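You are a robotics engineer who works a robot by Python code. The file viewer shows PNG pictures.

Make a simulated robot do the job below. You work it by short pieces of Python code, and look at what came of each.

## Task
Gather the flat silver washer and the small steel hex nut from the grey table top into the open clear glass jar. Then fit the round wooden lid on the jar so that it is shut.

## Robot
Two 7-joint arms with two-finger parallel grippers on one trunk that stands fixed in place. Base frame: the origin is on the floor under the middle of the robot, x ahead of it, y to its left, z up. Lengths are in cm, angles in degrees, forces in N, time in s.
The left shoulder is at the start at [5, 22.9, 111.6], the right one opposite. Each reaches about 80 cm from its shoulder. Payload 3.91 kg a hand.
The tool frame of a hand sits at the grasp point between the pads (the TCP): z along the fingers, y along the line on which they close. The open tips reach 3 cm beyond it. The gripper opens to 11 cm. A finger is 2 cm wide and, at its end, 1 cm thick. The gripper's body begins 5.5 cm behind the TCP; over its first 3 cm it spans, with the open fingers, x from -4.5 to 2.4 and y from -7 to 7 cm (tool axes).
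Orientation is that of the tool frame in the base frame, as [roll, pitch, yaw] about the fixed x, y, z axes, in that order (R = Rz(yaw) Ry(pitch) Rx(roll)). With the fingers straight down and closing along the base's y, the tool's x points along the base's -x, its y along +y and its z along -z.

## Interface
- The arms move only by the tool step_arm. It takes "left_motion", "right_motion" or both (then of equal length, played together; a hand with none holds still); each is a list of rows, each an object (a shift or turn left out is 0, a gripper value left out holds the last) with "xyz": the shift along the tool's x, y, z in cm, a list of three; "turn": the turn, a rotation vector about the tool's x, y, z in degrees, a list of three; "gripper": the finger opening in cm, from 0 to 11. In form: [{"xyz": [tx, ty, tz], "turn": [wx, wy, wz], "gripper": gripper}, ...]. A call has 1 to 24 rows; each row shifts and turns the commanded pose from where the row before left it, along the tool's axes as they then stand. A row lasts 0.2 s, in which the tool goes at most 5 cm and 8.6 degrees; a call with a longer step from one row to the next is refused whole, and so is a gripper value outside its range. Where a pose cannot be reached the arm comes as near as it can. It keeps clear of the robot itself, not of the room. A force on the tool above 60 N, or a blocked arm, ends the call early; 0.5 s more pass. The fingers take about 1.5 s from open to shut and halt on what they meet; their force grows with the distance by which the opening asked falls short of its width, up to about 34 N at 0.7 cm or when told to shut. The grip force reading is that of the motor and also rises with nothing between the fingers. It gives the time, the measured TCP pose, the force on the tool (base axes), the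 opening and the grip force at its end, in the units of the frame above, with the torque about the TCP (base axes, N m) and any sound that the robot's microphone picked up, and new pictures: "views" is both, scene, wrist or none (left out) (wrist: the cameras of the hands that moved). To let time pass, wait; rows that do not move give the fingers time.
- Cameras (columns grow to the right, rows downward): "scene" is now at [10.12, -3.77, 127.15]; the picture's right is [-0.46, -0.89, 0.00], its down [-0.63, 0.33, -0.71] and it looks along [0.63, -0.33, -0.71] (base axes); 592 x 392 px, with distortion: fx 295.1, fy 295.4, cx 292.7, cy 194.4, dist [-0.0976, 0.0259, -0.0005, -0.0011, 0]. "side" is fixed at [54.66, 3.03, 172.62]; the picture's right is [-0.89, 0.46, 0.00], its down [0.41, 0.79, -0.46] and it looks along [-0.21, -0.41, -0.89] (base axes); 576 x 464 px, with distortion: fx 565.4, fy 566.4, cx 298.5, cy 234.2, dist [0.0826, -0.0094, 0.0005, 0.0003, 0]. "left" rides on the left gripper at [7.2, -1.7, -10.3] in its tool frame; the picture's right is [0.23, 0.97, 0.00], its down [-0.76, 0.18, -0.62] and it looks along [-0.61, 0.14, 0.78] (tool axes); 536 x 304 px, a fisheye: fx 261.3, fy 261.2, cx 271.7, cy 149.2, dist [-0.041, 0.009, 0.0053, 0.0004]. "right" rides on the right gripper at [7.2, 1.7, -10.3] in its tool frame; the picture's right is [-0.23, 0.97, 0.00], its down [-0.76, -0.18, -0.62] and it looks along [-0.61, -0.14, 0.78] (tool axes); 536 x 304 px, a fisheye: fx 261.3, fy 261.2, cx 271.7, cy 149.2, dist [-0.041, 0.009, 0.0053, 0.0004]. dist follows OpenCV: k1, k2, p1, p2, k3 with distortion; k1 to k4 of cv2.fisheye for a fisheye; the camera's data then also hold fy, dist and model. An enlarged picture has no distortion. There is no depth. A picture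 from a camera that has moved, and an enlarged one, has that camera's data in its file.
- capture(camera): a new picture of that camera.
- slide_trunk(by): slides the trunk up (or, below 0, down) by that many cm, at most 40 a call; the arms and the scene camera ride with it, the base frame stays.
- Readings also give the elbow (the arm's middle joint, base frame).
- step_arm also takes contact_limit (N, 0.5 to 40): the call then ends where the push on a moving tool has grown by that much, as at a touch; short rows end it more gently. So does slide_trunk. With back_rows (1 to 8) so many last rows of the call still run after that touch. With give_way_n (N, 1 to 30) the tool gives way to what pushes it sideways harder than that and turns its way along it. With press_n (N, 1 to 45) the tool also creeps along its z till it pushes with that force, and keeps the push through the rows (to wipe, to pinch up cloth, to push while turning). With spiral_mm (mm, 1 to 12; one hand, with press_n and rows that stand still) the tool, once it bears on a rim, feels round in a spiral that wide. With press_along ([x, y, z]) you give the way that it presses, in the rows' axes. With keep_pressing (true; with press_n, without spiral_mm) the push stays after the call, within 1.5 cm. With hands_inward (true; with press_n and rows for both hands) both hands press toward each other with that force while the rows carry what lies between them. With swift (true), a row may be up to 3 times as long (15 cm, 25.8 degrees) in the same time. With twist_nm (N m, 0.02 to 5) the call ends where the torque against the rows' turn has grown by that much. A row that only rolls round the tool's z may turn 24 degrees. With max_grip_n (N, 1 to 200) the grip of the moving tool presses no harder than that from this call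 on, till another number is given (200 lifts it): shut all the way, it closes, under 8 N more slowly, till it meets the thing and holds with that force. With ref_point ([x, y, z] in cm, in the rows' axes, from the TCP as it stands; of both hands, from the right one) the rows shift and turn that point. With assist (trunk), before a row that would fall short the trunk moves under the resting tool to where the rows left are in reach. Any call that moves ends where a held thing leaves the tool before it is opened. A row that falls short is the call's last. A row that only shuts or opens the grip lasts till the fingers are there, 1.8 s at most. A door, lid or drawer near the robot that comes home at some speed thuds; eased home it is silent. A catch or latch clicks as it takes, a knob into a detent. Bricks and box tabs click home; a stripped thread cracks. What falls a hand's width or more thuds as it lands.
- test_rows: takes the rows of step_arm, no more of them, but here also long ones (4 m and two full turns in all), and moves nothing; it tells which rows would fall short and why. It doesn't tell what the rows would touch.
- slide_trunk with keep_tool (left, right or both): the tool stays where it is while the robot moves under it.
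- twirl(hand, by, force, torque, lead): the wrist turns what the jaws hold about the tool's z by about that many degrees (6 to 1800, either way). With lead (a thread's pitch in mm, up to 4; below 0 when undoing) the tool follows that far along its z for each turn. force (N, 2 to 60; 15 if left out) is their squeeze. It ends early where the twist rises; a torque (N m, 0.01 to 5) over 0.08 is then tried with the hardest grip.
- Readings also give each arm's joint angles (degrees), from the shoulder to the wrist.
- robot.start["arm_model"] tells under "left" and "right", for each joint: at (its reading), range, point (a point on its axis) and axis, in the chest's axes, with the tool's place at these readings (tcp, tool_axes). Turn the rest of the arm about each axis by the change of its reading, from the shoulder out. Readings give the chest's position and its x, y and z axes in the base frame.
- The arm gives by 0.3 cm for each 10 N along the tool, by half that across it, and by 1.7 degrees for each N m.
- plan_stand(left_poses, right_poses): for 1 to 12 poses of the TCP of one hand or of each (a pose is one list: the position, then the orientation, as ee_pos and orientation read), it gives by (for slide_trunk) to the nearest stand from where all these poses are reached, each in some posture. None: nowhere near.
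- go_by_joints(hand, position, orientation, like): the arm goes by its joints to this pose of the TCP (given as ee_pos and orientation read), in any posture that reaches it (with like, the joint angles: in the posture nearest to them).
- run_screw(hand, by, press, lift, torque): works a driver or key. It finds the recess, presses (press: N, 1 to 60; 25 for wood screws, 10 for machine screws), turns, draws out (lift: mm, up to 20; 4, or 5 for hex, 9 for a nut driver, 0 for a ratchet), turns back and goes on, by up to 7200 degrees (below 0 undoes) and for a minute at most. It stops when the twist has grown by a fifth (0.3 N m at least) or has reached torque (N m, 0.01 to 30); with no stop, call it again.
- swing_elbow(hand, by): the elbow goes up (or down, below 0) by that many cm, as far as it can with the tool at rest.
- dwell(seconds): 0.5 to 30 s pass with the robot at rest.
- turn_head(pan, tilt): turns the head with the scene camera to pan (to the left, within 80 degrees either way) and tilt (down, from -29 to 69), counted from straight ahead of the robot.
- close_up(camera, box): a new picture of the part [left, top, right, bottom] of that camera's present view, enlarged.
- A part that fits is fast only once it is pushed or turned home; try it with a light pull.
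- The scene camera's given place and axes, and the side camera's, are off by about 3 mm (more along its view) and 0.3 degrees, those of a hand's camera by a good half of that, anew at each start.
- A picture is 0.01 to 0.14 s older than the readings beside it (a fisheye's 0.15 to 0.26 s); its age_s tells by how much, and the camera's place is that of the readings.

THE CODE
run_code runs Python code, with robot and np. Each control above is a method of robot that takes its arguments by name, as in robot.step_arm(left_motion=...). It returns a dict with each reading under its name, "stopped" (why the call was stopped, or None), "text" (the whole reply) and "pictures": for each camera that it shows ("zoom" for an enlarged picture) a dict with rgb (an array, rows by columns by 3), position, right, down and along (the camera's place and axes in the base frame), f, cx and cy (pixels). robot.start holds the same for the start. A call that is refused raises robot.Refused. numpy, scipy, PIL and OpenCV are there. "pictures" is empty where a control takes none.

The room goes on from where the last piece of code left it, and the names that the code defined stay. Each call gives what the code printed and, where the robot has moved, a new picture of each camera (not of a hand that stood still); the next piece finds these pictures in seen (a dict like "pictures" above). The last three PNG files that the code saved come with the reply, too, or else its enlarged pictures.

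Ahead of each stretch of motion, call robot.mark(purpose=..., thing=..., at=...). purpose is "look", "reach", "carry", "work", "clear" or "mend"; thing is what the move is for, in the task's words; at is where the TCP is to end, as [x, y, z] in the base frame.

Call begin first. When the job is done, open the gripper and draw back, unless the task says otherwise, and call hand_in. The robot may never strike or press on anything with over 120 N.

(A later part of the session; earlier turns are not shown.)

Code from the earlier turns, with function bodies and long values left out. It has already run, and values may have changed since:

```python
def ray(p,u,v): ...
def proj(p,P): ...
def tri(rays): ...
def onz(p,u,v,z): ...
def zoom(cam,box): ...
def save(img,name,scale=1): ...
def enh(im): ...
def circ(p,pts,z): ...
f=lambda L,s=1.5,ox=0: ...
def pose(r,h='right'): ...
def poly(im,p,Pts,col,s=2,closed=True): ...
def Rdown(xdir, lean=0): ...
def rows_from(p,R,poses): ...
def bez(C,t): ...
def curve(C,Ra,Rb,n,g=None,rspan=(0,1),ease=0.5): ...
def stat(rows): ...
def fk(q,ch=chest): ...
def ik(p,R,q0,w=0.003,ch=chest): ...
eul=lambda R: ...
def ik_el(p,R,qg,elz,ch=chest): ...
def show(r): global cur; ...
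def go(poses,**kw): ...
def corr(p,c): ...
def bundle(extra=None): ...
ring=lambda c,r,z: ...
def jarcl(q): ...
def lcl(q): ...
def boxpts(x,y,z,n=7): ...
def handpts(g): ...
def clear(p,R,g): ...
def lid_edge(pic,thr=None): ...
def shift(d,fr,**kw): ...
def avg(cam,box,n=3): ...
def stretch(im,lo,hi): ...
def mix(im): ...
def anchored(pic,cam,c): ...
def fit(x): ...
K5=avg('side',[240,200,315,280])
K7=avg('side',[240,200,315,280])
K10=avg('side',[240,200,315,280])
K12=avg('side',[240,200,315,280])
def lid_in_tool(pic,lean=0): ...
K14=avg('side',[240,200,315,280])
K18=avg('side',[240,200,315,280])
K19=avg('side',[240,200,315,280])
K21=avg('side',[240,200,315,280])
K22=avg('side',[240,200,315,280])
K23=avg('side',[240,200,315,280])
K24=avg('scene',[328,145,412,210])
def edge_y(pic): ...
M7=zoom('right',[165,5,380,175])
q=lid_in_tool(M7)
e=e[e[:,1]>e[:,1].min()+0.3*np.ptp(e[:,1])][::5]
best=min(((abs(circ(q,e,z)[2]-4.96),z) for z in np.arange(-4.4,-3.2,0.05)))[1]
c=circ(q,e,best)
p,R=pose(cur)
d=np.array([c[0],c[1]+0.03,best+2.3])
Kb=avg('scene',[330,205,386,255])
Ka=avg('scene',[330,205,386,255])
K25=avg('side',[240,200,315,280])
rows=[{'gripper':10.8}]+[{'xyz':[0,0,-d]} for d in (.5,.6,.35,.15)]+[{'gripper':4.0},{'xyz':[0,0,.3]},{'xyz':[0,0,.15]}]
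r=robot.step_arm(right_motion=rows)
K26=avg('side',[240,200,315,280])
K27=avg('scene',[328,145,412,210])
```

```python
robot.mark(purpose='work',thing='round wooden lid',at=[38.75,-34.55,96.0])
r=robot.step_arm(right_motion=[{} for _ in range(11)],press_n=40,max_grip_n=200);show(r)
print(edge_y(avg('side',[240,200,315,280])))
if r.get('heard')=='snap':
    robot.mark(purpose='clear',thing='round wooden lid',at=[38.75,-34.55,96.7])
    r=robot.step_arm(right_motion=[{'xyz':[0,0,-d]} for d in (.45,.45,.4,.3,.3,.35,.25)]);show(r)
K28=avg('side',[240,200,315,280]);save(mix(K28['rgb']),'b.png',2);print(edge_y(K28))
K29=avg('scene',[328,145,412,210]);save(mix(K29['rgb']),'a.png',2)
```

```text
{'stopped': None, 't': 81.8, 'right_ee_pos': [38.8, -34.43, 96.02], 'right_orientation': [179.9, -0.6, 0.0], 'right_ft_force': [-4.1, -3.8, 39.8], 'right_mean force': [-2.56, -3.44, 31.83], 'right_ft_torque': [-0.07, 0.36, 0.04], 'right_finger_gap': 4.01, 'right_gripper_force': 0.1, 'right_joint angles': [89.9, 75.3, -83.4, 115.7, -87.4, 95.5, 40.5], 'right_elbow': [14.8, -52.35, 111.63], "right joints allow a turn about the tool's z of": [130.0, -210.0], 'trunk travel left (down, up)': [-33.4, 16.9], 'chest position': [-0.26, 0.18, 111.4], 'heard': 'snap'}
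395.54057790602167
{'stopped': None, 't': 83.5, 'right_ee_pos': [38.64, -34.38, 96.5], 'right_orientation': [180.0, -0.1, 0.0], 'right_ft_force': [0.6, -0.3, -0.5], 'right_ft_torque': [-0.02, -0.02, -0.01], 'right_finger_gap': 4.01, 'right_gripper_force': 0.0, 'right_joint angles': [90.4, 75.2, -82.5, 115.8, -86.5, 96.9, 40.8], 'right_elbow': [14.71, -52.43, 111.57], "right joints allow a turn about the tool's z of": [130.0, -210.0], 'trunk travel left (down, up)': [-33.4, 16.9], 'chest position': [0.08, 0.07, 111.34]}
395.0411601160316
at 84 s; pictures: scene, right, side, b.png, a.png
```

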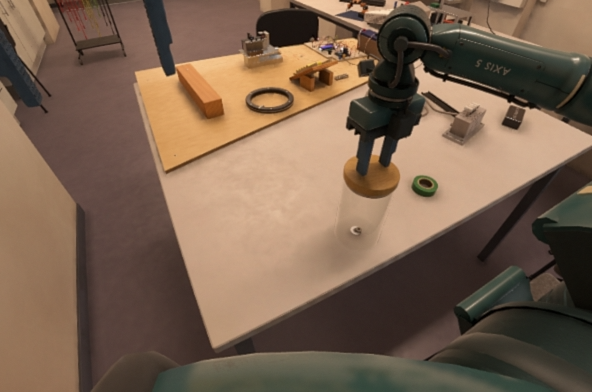

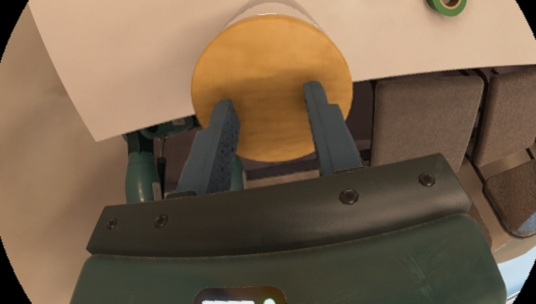

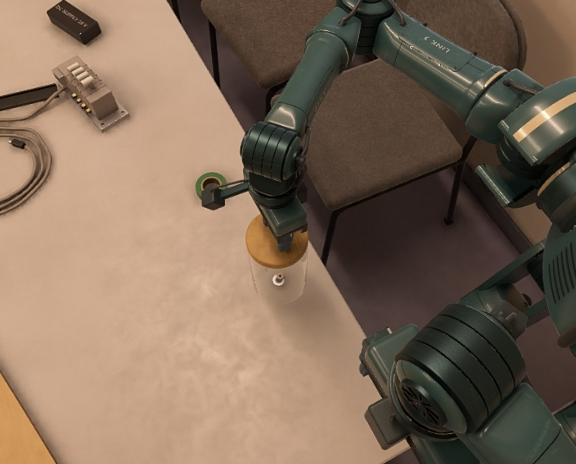

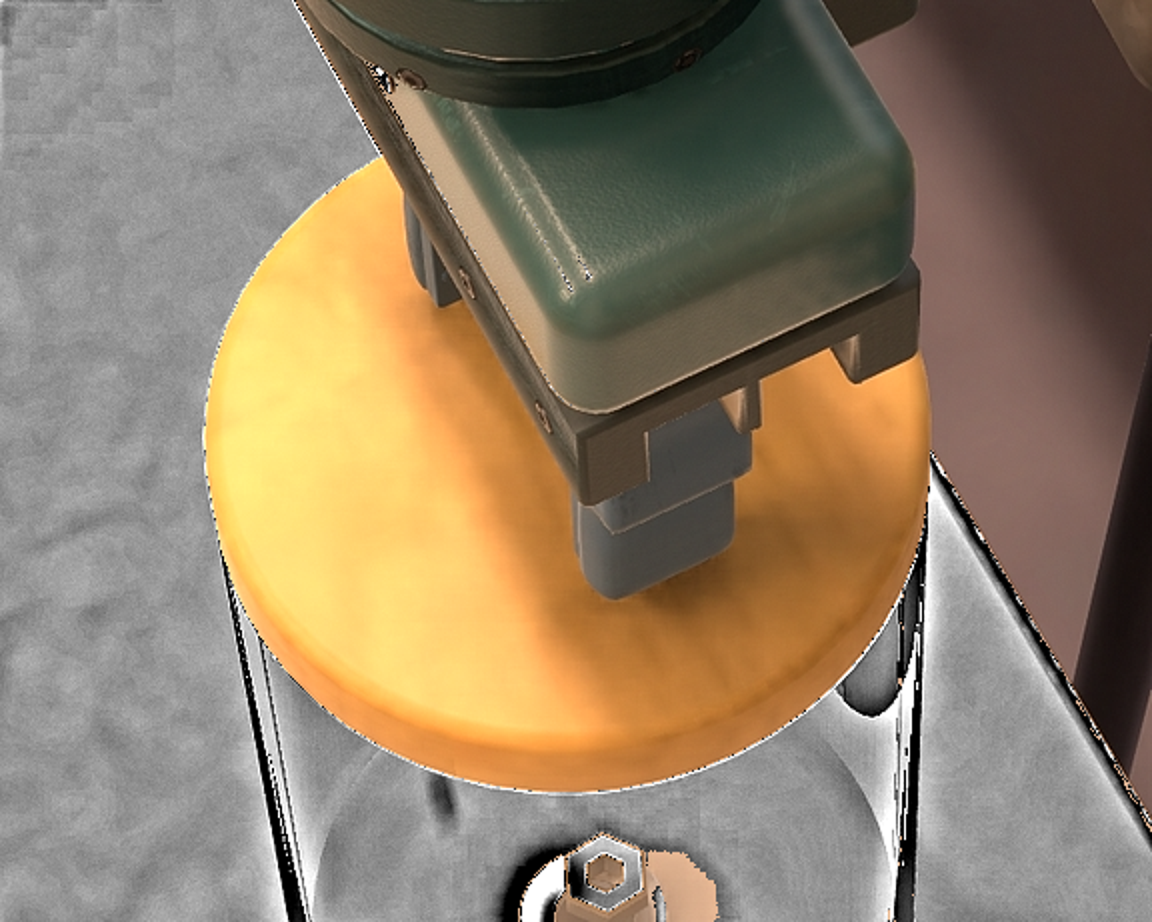

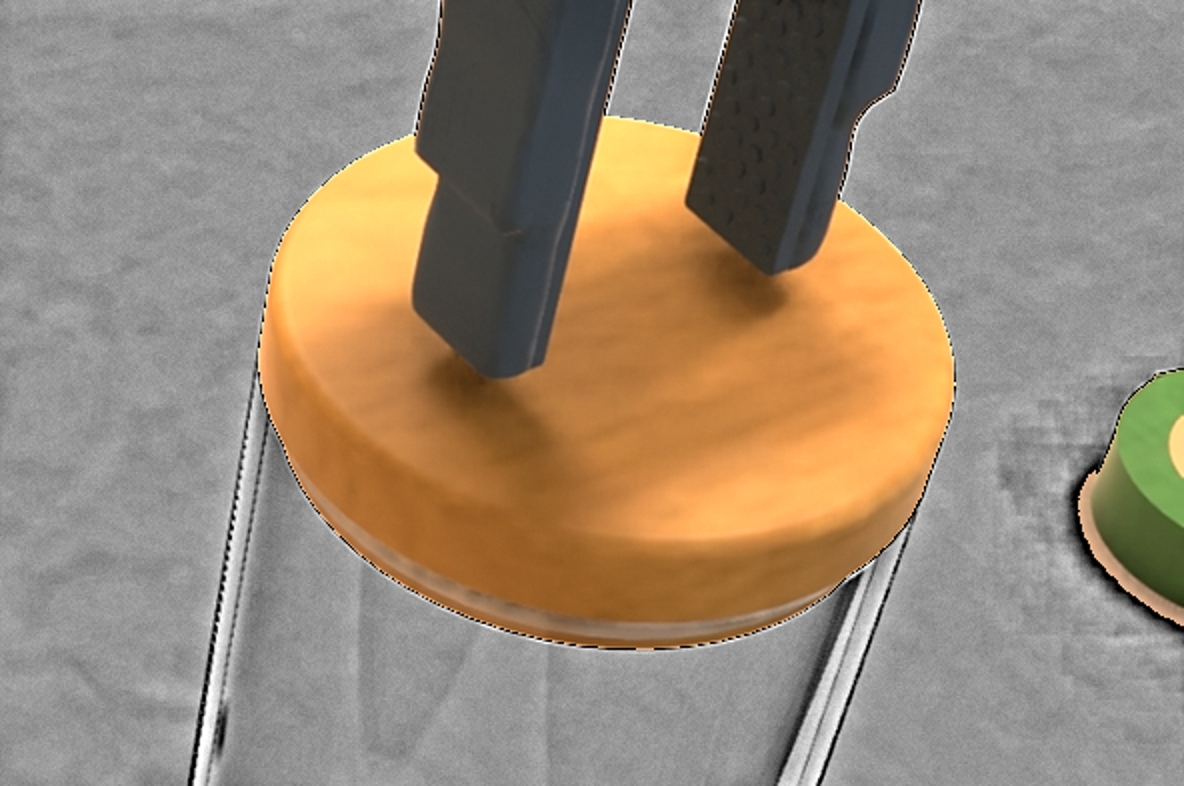

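```python
p,R=pose(cur)
robot.mark(purpose='reach',thing='round wooden lid',at=[38.76,-34.5,95.0])
r=robot.step_arm(right_motion=[{'gripper':10.9}])
M8=zoom('right',[165,5,380,175]);q=lid_in_tool(M8);e=lid_edge(M8);e=e[e[:,1]>e[:,1].min()+0.3*np.ptp(e[:,1])][::5]
best=min(((abs(circ(q,e,z)[2]-4.96),z) for z in np.arange(-4.4,-3.2,0.05)))[1];c=circ(q,e,best);print(best,c,r.get('heard'))
d=np.array([c[0],c[1]+0.03,best+2.3]);print(d)
assert np.abs(d[:2]).max()<0.3 and -2<d[2]<-1.2
rows=[{'xyz':[float(v) for v in R.T@d*k]} for k in (.25,.4,.25,.1)]+[{},{'gripper':0},{},{},{},{}]
r=robot.step_arm(right_motion=rows,max_grip_n=12);show(r)
print(edge_y(avg('side',[240,200,315,280])))
if not r.get('heard') and r['right_mean force'][2]>-0.7:
    robot.mark(purpose='work',thing='round wooden lid',at=[38.76,-34.5,95.05])
    r=robot.step_arm(right_motion=[{'xyz':[0,0,-.02]},{'xyz':[0,0,-.02]}]+[{} for _ in range(5)]);show(r)
    print(edge_y(avg('side',[240,200,315,280])))
```

```text
-3.8000000000000025 [-0.026 -0.121  4.966  0.019] None
[-0.026 -0.091 -1.5  ]
{'stopped': None, 't': 87.7, 'right_ee_pos': [38.49, -34.52, 95.09], 'right_orientation': [180.0, -0.2, 0.1], 'right_ft_force': [0.2, 1.0, -0.3], 'right_mean force': [0.06, 0.39, 0.03], 'right_ft_torque': [-0.02, 0.01, 0.01], 'right_finger_gap': 9.91, 'right_gripper_force': 9.8, 'right_joint angles': [88.5, 75.7, -83.2, 116.2, -88.1, 94.8, 40.5], 'right_elbow': [14.58, -52.42, 111.72], "right joints allow a turn about the tool's z of": [130.0, -210.0], 'trunk travel left (down, up)': [-33.4, 16.9], 'chest position': [0.08, 0.08, 111.34]}
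393.96937974508165
{'stopped': None, 't': 89.2, 'right_ee_pos': [38.49, -34.53, 95.09], 'right_orientation': [180.0, -0.2, 0.0], 'right_ft_force': [0.1, 1.1, 0.1], 'right_mean force': [-0.09, 0.83, -0.03], 'right_ft_torque': [0.02, -0.01, -0.01], 'right_finger_gap': 9.91, 'right_gripper_force': 9.9, 'right_joint angles': [88.5, 75.7, -83.2, 116.2, -88.1, 94.8, 40.5], 'right_elbow': [14.58, -52.42, 111.72], "right joints allow a turn about the tool's z of": [130.0, -210.0], 'trunk travel left (down, up)': [-33.4, 16.9], 'chest position': [0.08, 0.08, 111.34]}
393.84173462646396
at 89 s; pictures: scene, right, side, 269_zoom.png, 270_zoom.png, 271_zoom.png
```

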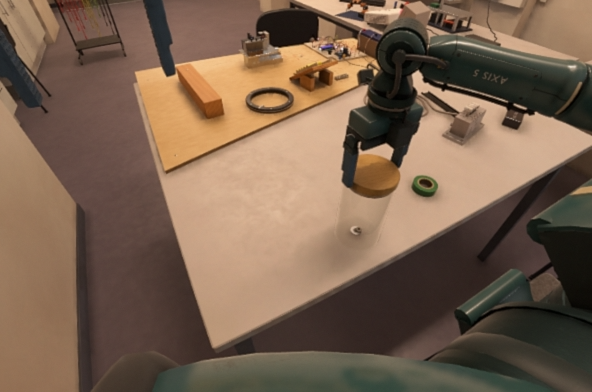

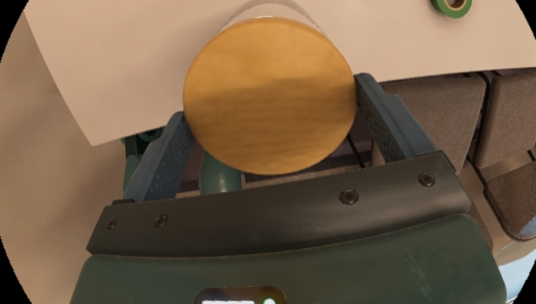

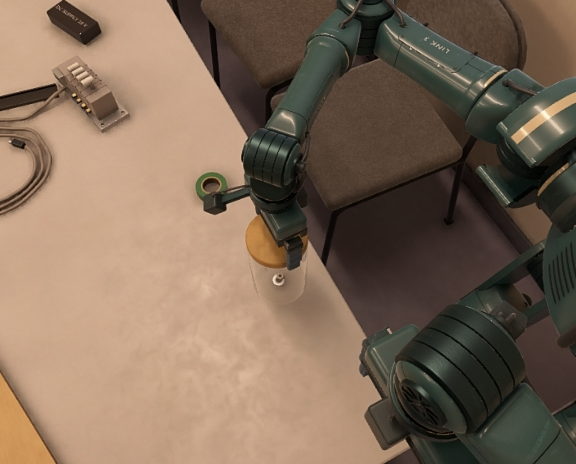

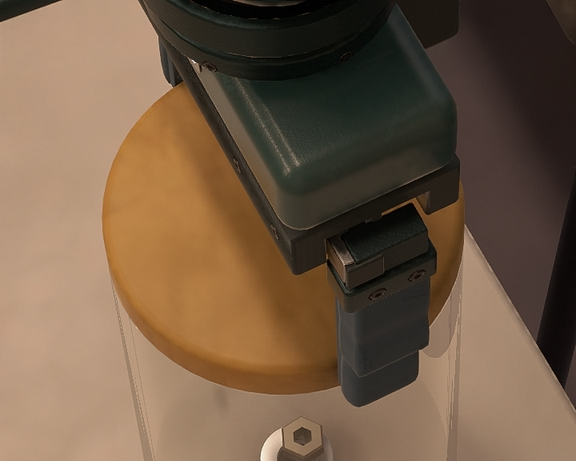

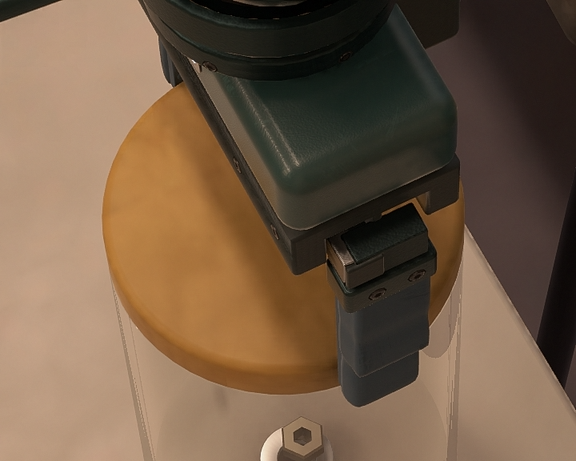

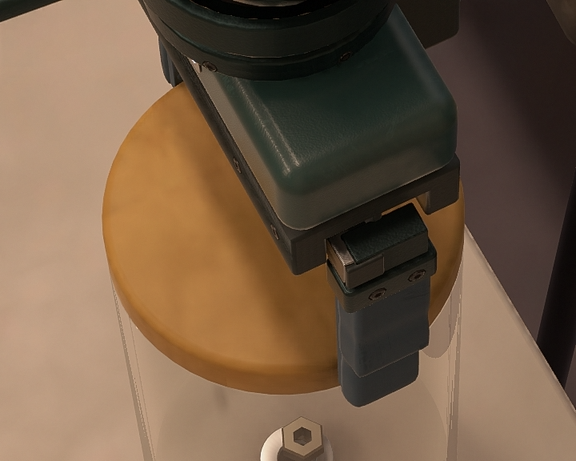

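```python
r=robot.step_arm(right_motion=[{'xyz':[0,-.015,-.02]},{'xyz':[0,-.015,-.02]}]+[{} for _ in range(6)]);show(r)
K30=avg('side',[240,200,315,280]);save(mix(K30['rgb']),'b.png',2);print(edge_y(K30))
```

```text
{'stopped': None, 't': 90.9, 'right_ee_pos': [38.7, -34.52, 95.17], 'right_orientation': [180.0, -0.1, 0.0], 'right_ft_force': [-1.4, 0.8, -0.1], 'right_mean force': [-0.88, 0.62, 0.18], 'right_ft_torque': [0.0, 0.02, 0.02], 'right_finger_gap': 9.91, 'right_gripper_force': 10.0, 'right_joint angles': [88.6, 75.5, -83.1, 116.0, -88.0, 95.0, 40.4], 'right_elbow': [14.58, -52.42, 111.33], "right joints allow a turn about the tool's z of": [130.0, -210.0], 'trunk travel left (down, up)': [-33.4, 16.9], 'chest position': [0.07, 0.08, 111.34], 'heard': 'pop'}
393.0274798624561
at 91 s; pictures: scene, side, b.png
```

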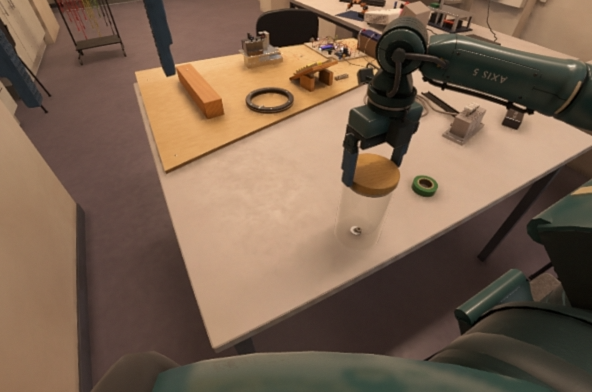

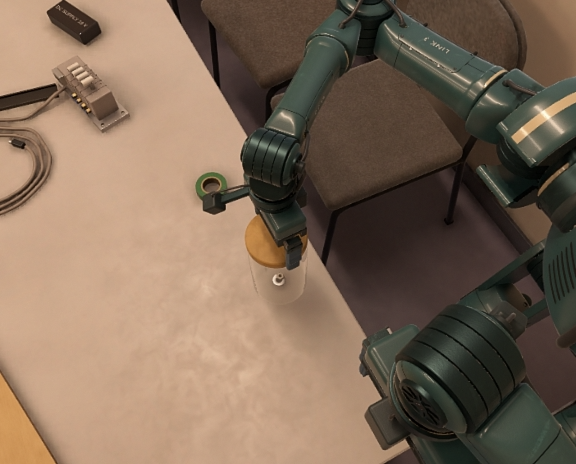

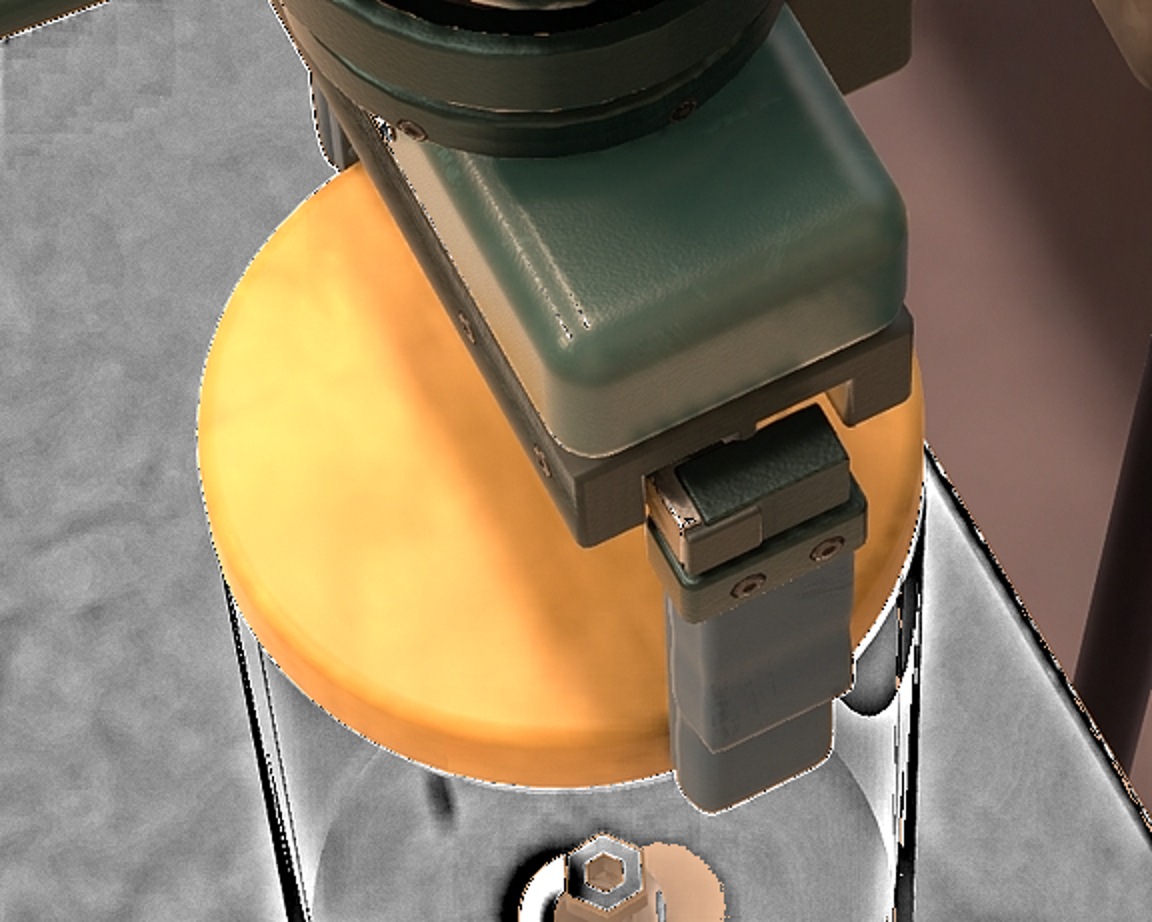

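```python
robot.mark(purpose='mend',thing='round wooden lid',at=[38.7,-34.5,95.2])
rows=[{'xyz':[-.04,-.02,-.35]},{'xyz':[-.04,-.02,-.7]}]+[{'xyz':[0,0,-d]} for d in (.7,.45,.2)]+[{}]+[{'xyz':[0,0,d]} for d in (.3,.6,.6,.45,.27,.13)]
r=robot.step_arm(right_motion=rows);show(r)
assert r['stopped'] is None and abs(r['right_ft_force'][2])<5 and not r.get('heard')
robot.mark(purpose='mend',thing='round wooden lid',at=[38.7,-34.5,96.2])
rows=[{'gripper':10.8}]+[{'xyz':[0,0,-d]} for d in (.45,.5,.3,.15)]+[{'gripper':4.0},{'xyz':[0,0,.25]}]
r=robot.step_arm(right_motion=rows,max_grip_n=200);show(r)
K31=avg('side',[240,200,315,280]);save(mix(K31['rgb']),'b.png',2);print(edge_y(K31))
K32=avg('scene',[328,145,412,210]);save(mix(K32['rgb']),'a.png',2)
```

```text
{'stopped': None, 't': 93.6, 'right_ee_pos': [38.49, -34.35, 95.12], 'right_orientation': [180.0, -0.2, 0.0], 'right_ft_force': [1.2, -0.4, 0.3], 'right_ft_torque': [-0.03, -0.03, 0.01], 'right_finger_gap': 9.91, 'right_gripper_force': 9.6, 'right_joint angles': [87.9, 75.7, -82.3, 116.4, -88.1, 95.2, 40.8], 'right_elbow': [14.54, -52.66, 111.26], "right joints allow a turn about the tool's z of": [130.0, -210.0], 'trunk travel left (down, up)': [-33.4, 16.9], 'chest position': [0.09, 0.06, 111.34]}
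{'stopped': None, 't': 96.5, 'right_ee_pos': [38.62, -34.5, 96.42], 'right_orientation': [-179.8, 0.1, 0.0], 'right_ft_force': [0.2, 0.3, 0.0], 'right_ft_torque': [-0.01, -0.01, 0.03], 'right_finger_gap': 3.98, 'right_gripper_force': 0.1, 'right_joint angles': [89.0, 75.3, -81.2, 115.8, -86.6, 97.1, 40.7], 'right_elbow': [14.78, -52.27, 111.64], "right joints allow a turn about the tool's z of": [130.0, -210.0], 'trunk travel left (down, up)': [-33.4, 16.9], 'chest position': [0.08, 0.07, 111.34]}
393.6885444980246
at 97 s; pictures: scene, right, side, b.png, a.png
```

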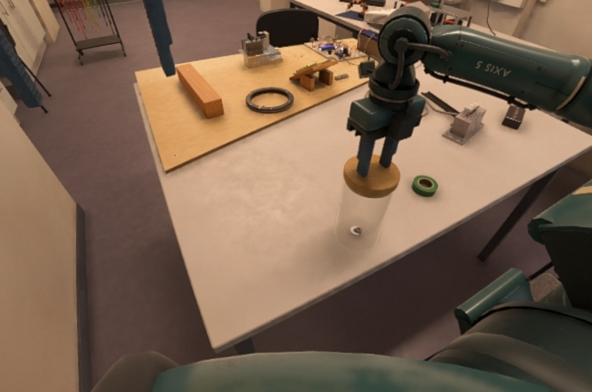

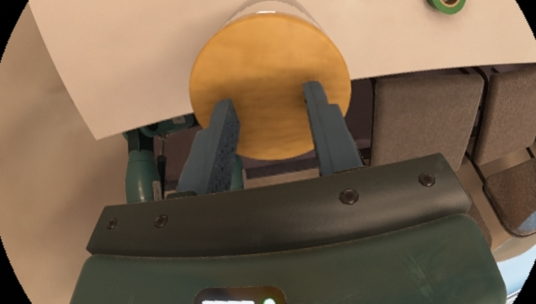

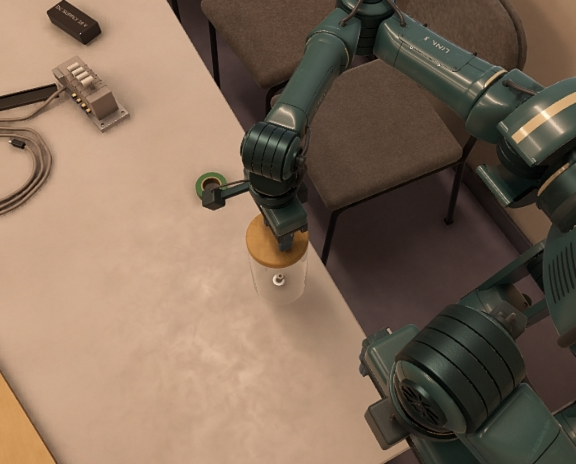

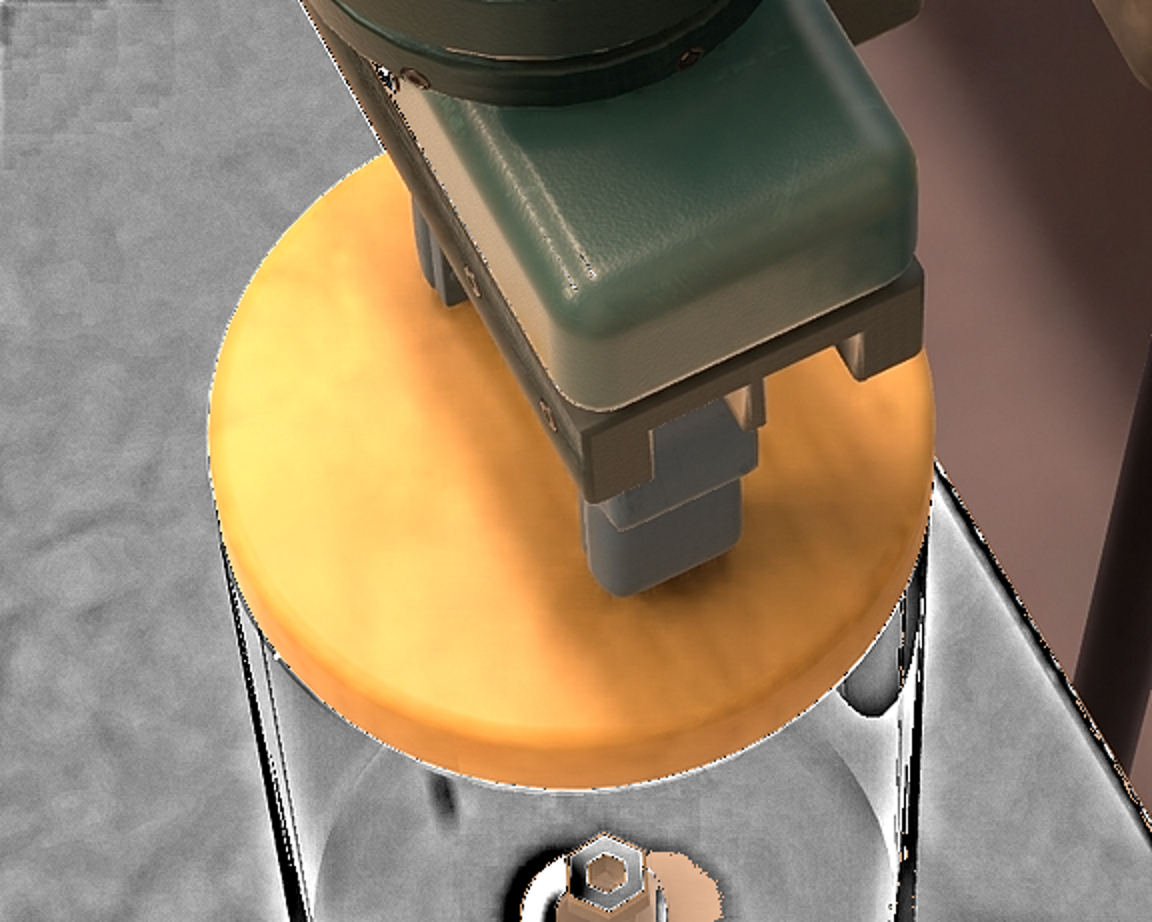

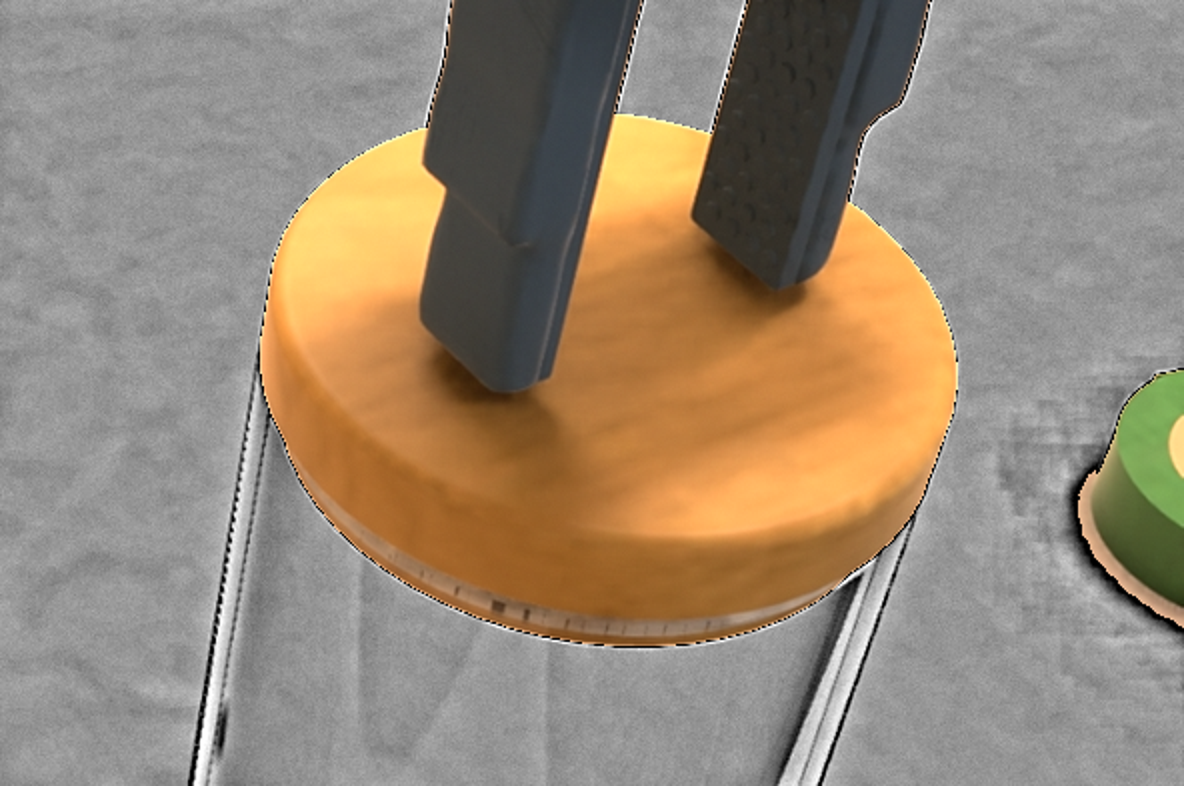

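```python
robot.mark(purpose='work',thing='round wooden lid',at=[38.7,-34.5,96.0])
r=robot.step_arm(right_motion=[{} for _ in range(10)],press_n=28);show(r)
if r.get('heard')=='snap':
    robot.mark(purpose='clear',thing='round wooden lid',at=[38.7,-34.5,110.0])
    ds=(.4,.4,.35,.35,.6,1.3,2.2,2.8,2.8,2.2,1.3,.6)
    gs=(4,4,4,4,4,5,6.3,7.6,8.9,10.2,11,11)
    r=robot.step_arm(right_motion=[({'xyz':[0,0,-d],'gripper':g} if g>4 else {'xyz':[0,0,-d]}) for d,g in zip(ds,gs)]);show(r)
K33=avg('side',[240,200,315,280]);save(np.clip(K33['rgb']*1.3,0,255),'b.png',2);print(edge_y(K33))
K34=avg('scene',[320,148,412,258]);save(np.clip(K34['rgb']*1.25,0,255),'a.png',2)
K35=avg('scene',[328,145,412,210]);save(mix(K35['rgb']),'c.png',2)
```

```text
{'stopped': None, 't': 98.7, 'right_ee_pos': [38.56, -34.52, 95.94], 'right_orientation': [-180.0, -0.3, 0.0], 'right_ft_force': [-2.3, -2.7, 28.0], 'right_mean force': [-1.38, -1.67, 22.34], 'right_ft_torque': [-0.09, 0.22, -0.01], 'right_finger_gap': 3.98, 'right_gripper_force': 0.2, 'right_joint angles': [88.1, 75.4, -81.2, 115.8, -87.4, 96.3, 40.6], 'right_elbow': [14.83, -52.33, 111.6], "right joints allow a turn about the tool's z of": [130.0, -210.0], 'trunk travel left (down, up)': [-33.4, 16.9], 'chest position': [-0.17, 0.12, 111.44], 'heard': 'snap'}
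{'stopped': None, 't': 101.5, 'right_ee_pos': [38.57, -34.53, 110.09], 'right_orientation': [-179.8, 0.1, -0.2], 'right_ft_force': [-0.5, -0.3, 0.2], 'right_ft_torque': [-0.02, -0.02, 0.0], 'right_finger_gap': 11.01, 'right_gripper_force': 0.0, 'right_joint angles': [107.7, 68.9, -77.7, 106.5, -74.3, 115.3, 42.0], 'right_elbow': [17.14, -50.96, 115.68], "right joints allow a turn about the tool's z of": [130.0, -210.0], 'trunk travel left (down, up)': [-33.4, 16.9], 'chest position': [0.09, 0.04, 111.22]}
395.0196725182922
at 102 s; pictures: scene, right, side, b.png, a.png, c.png
```

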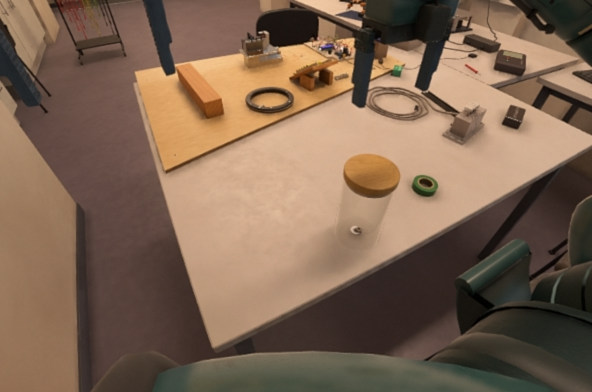

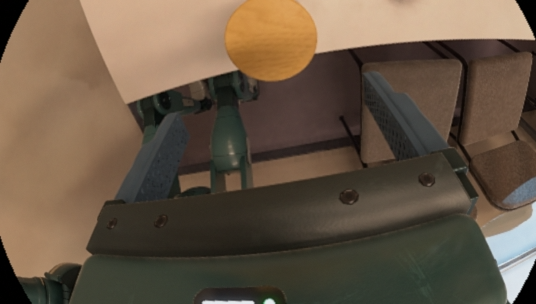

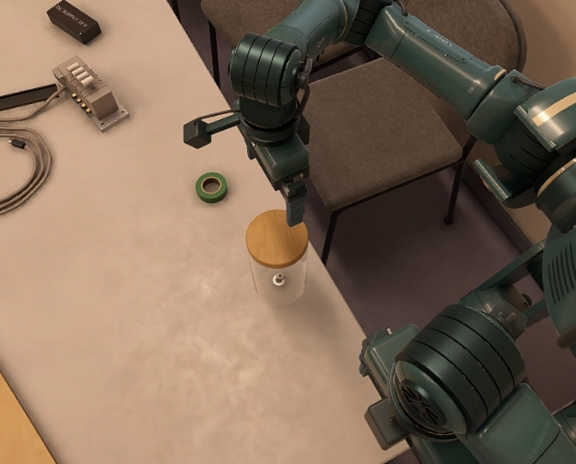

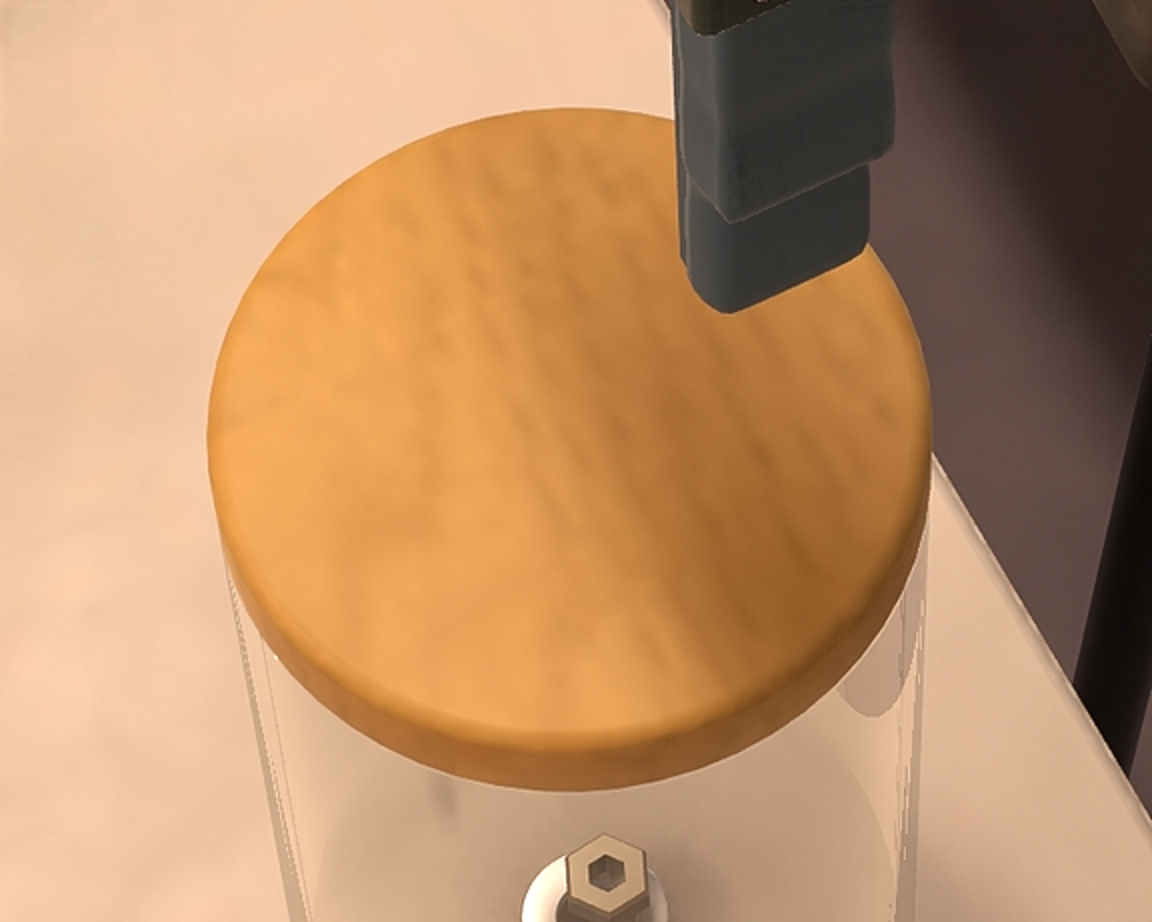

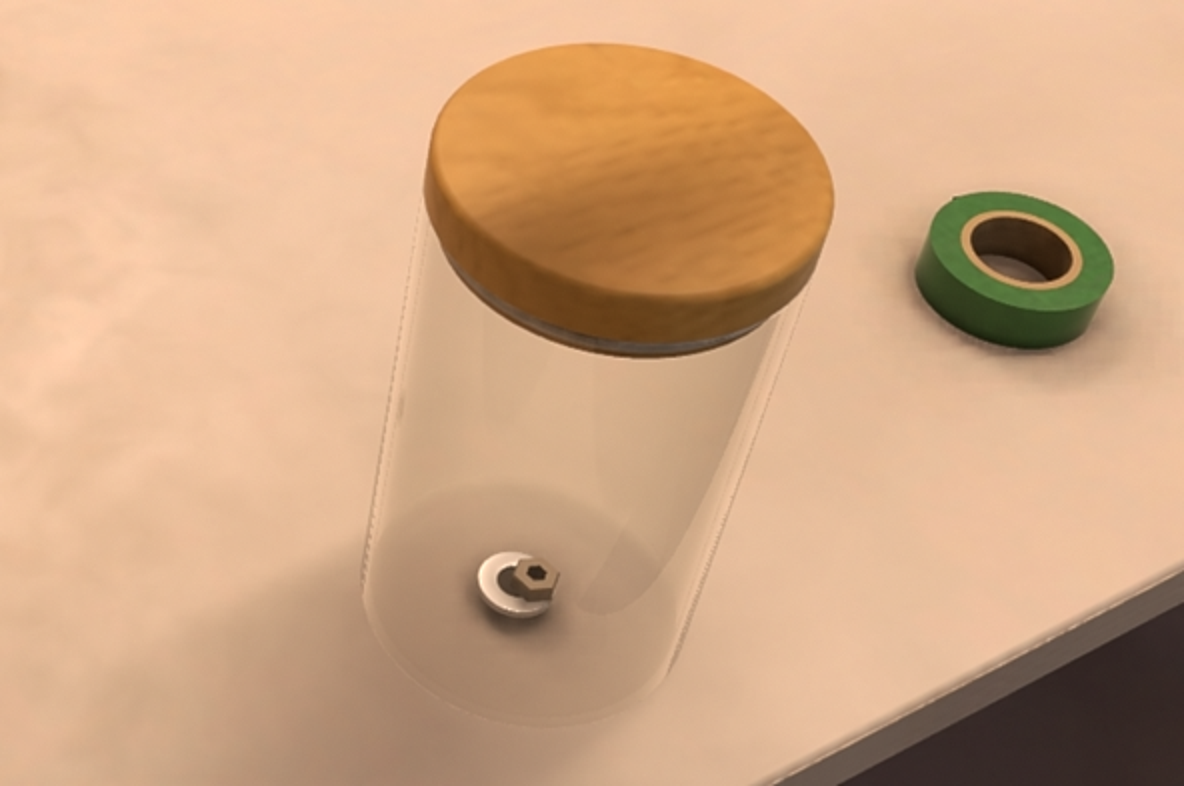

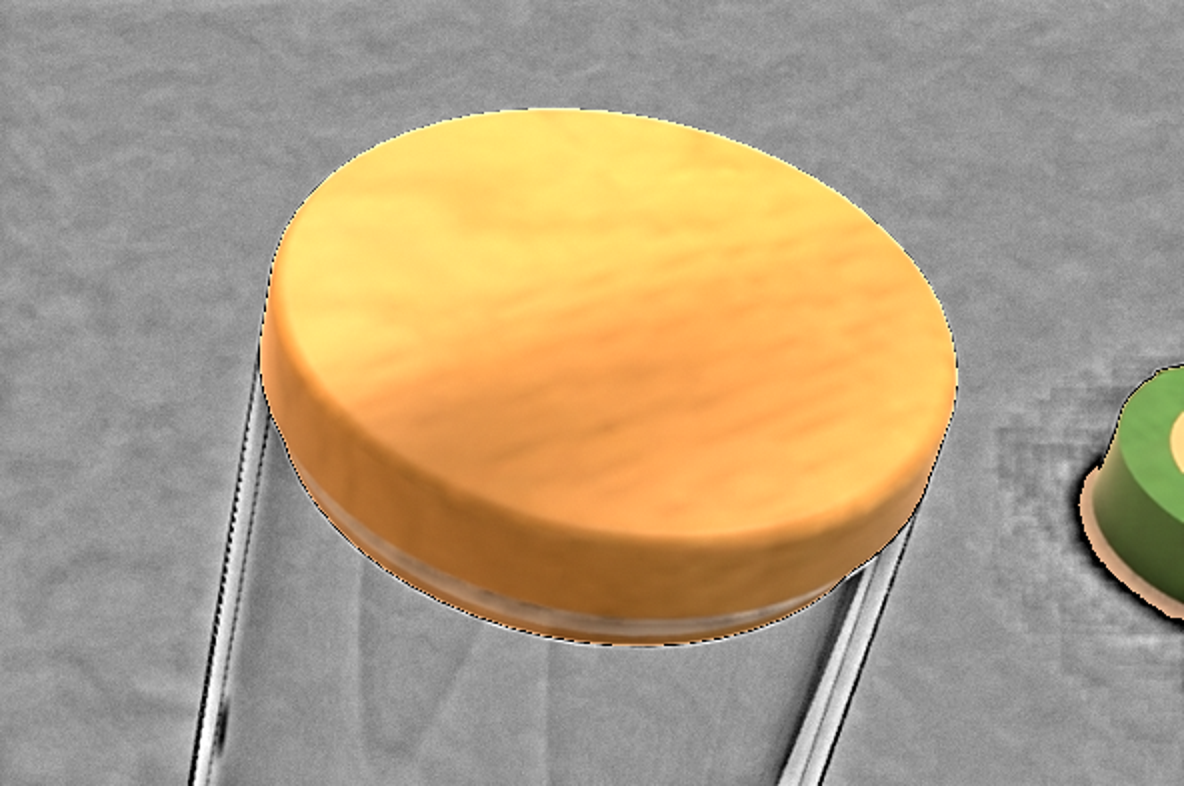

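Request:
hand_in()

```text
Handed in.
```

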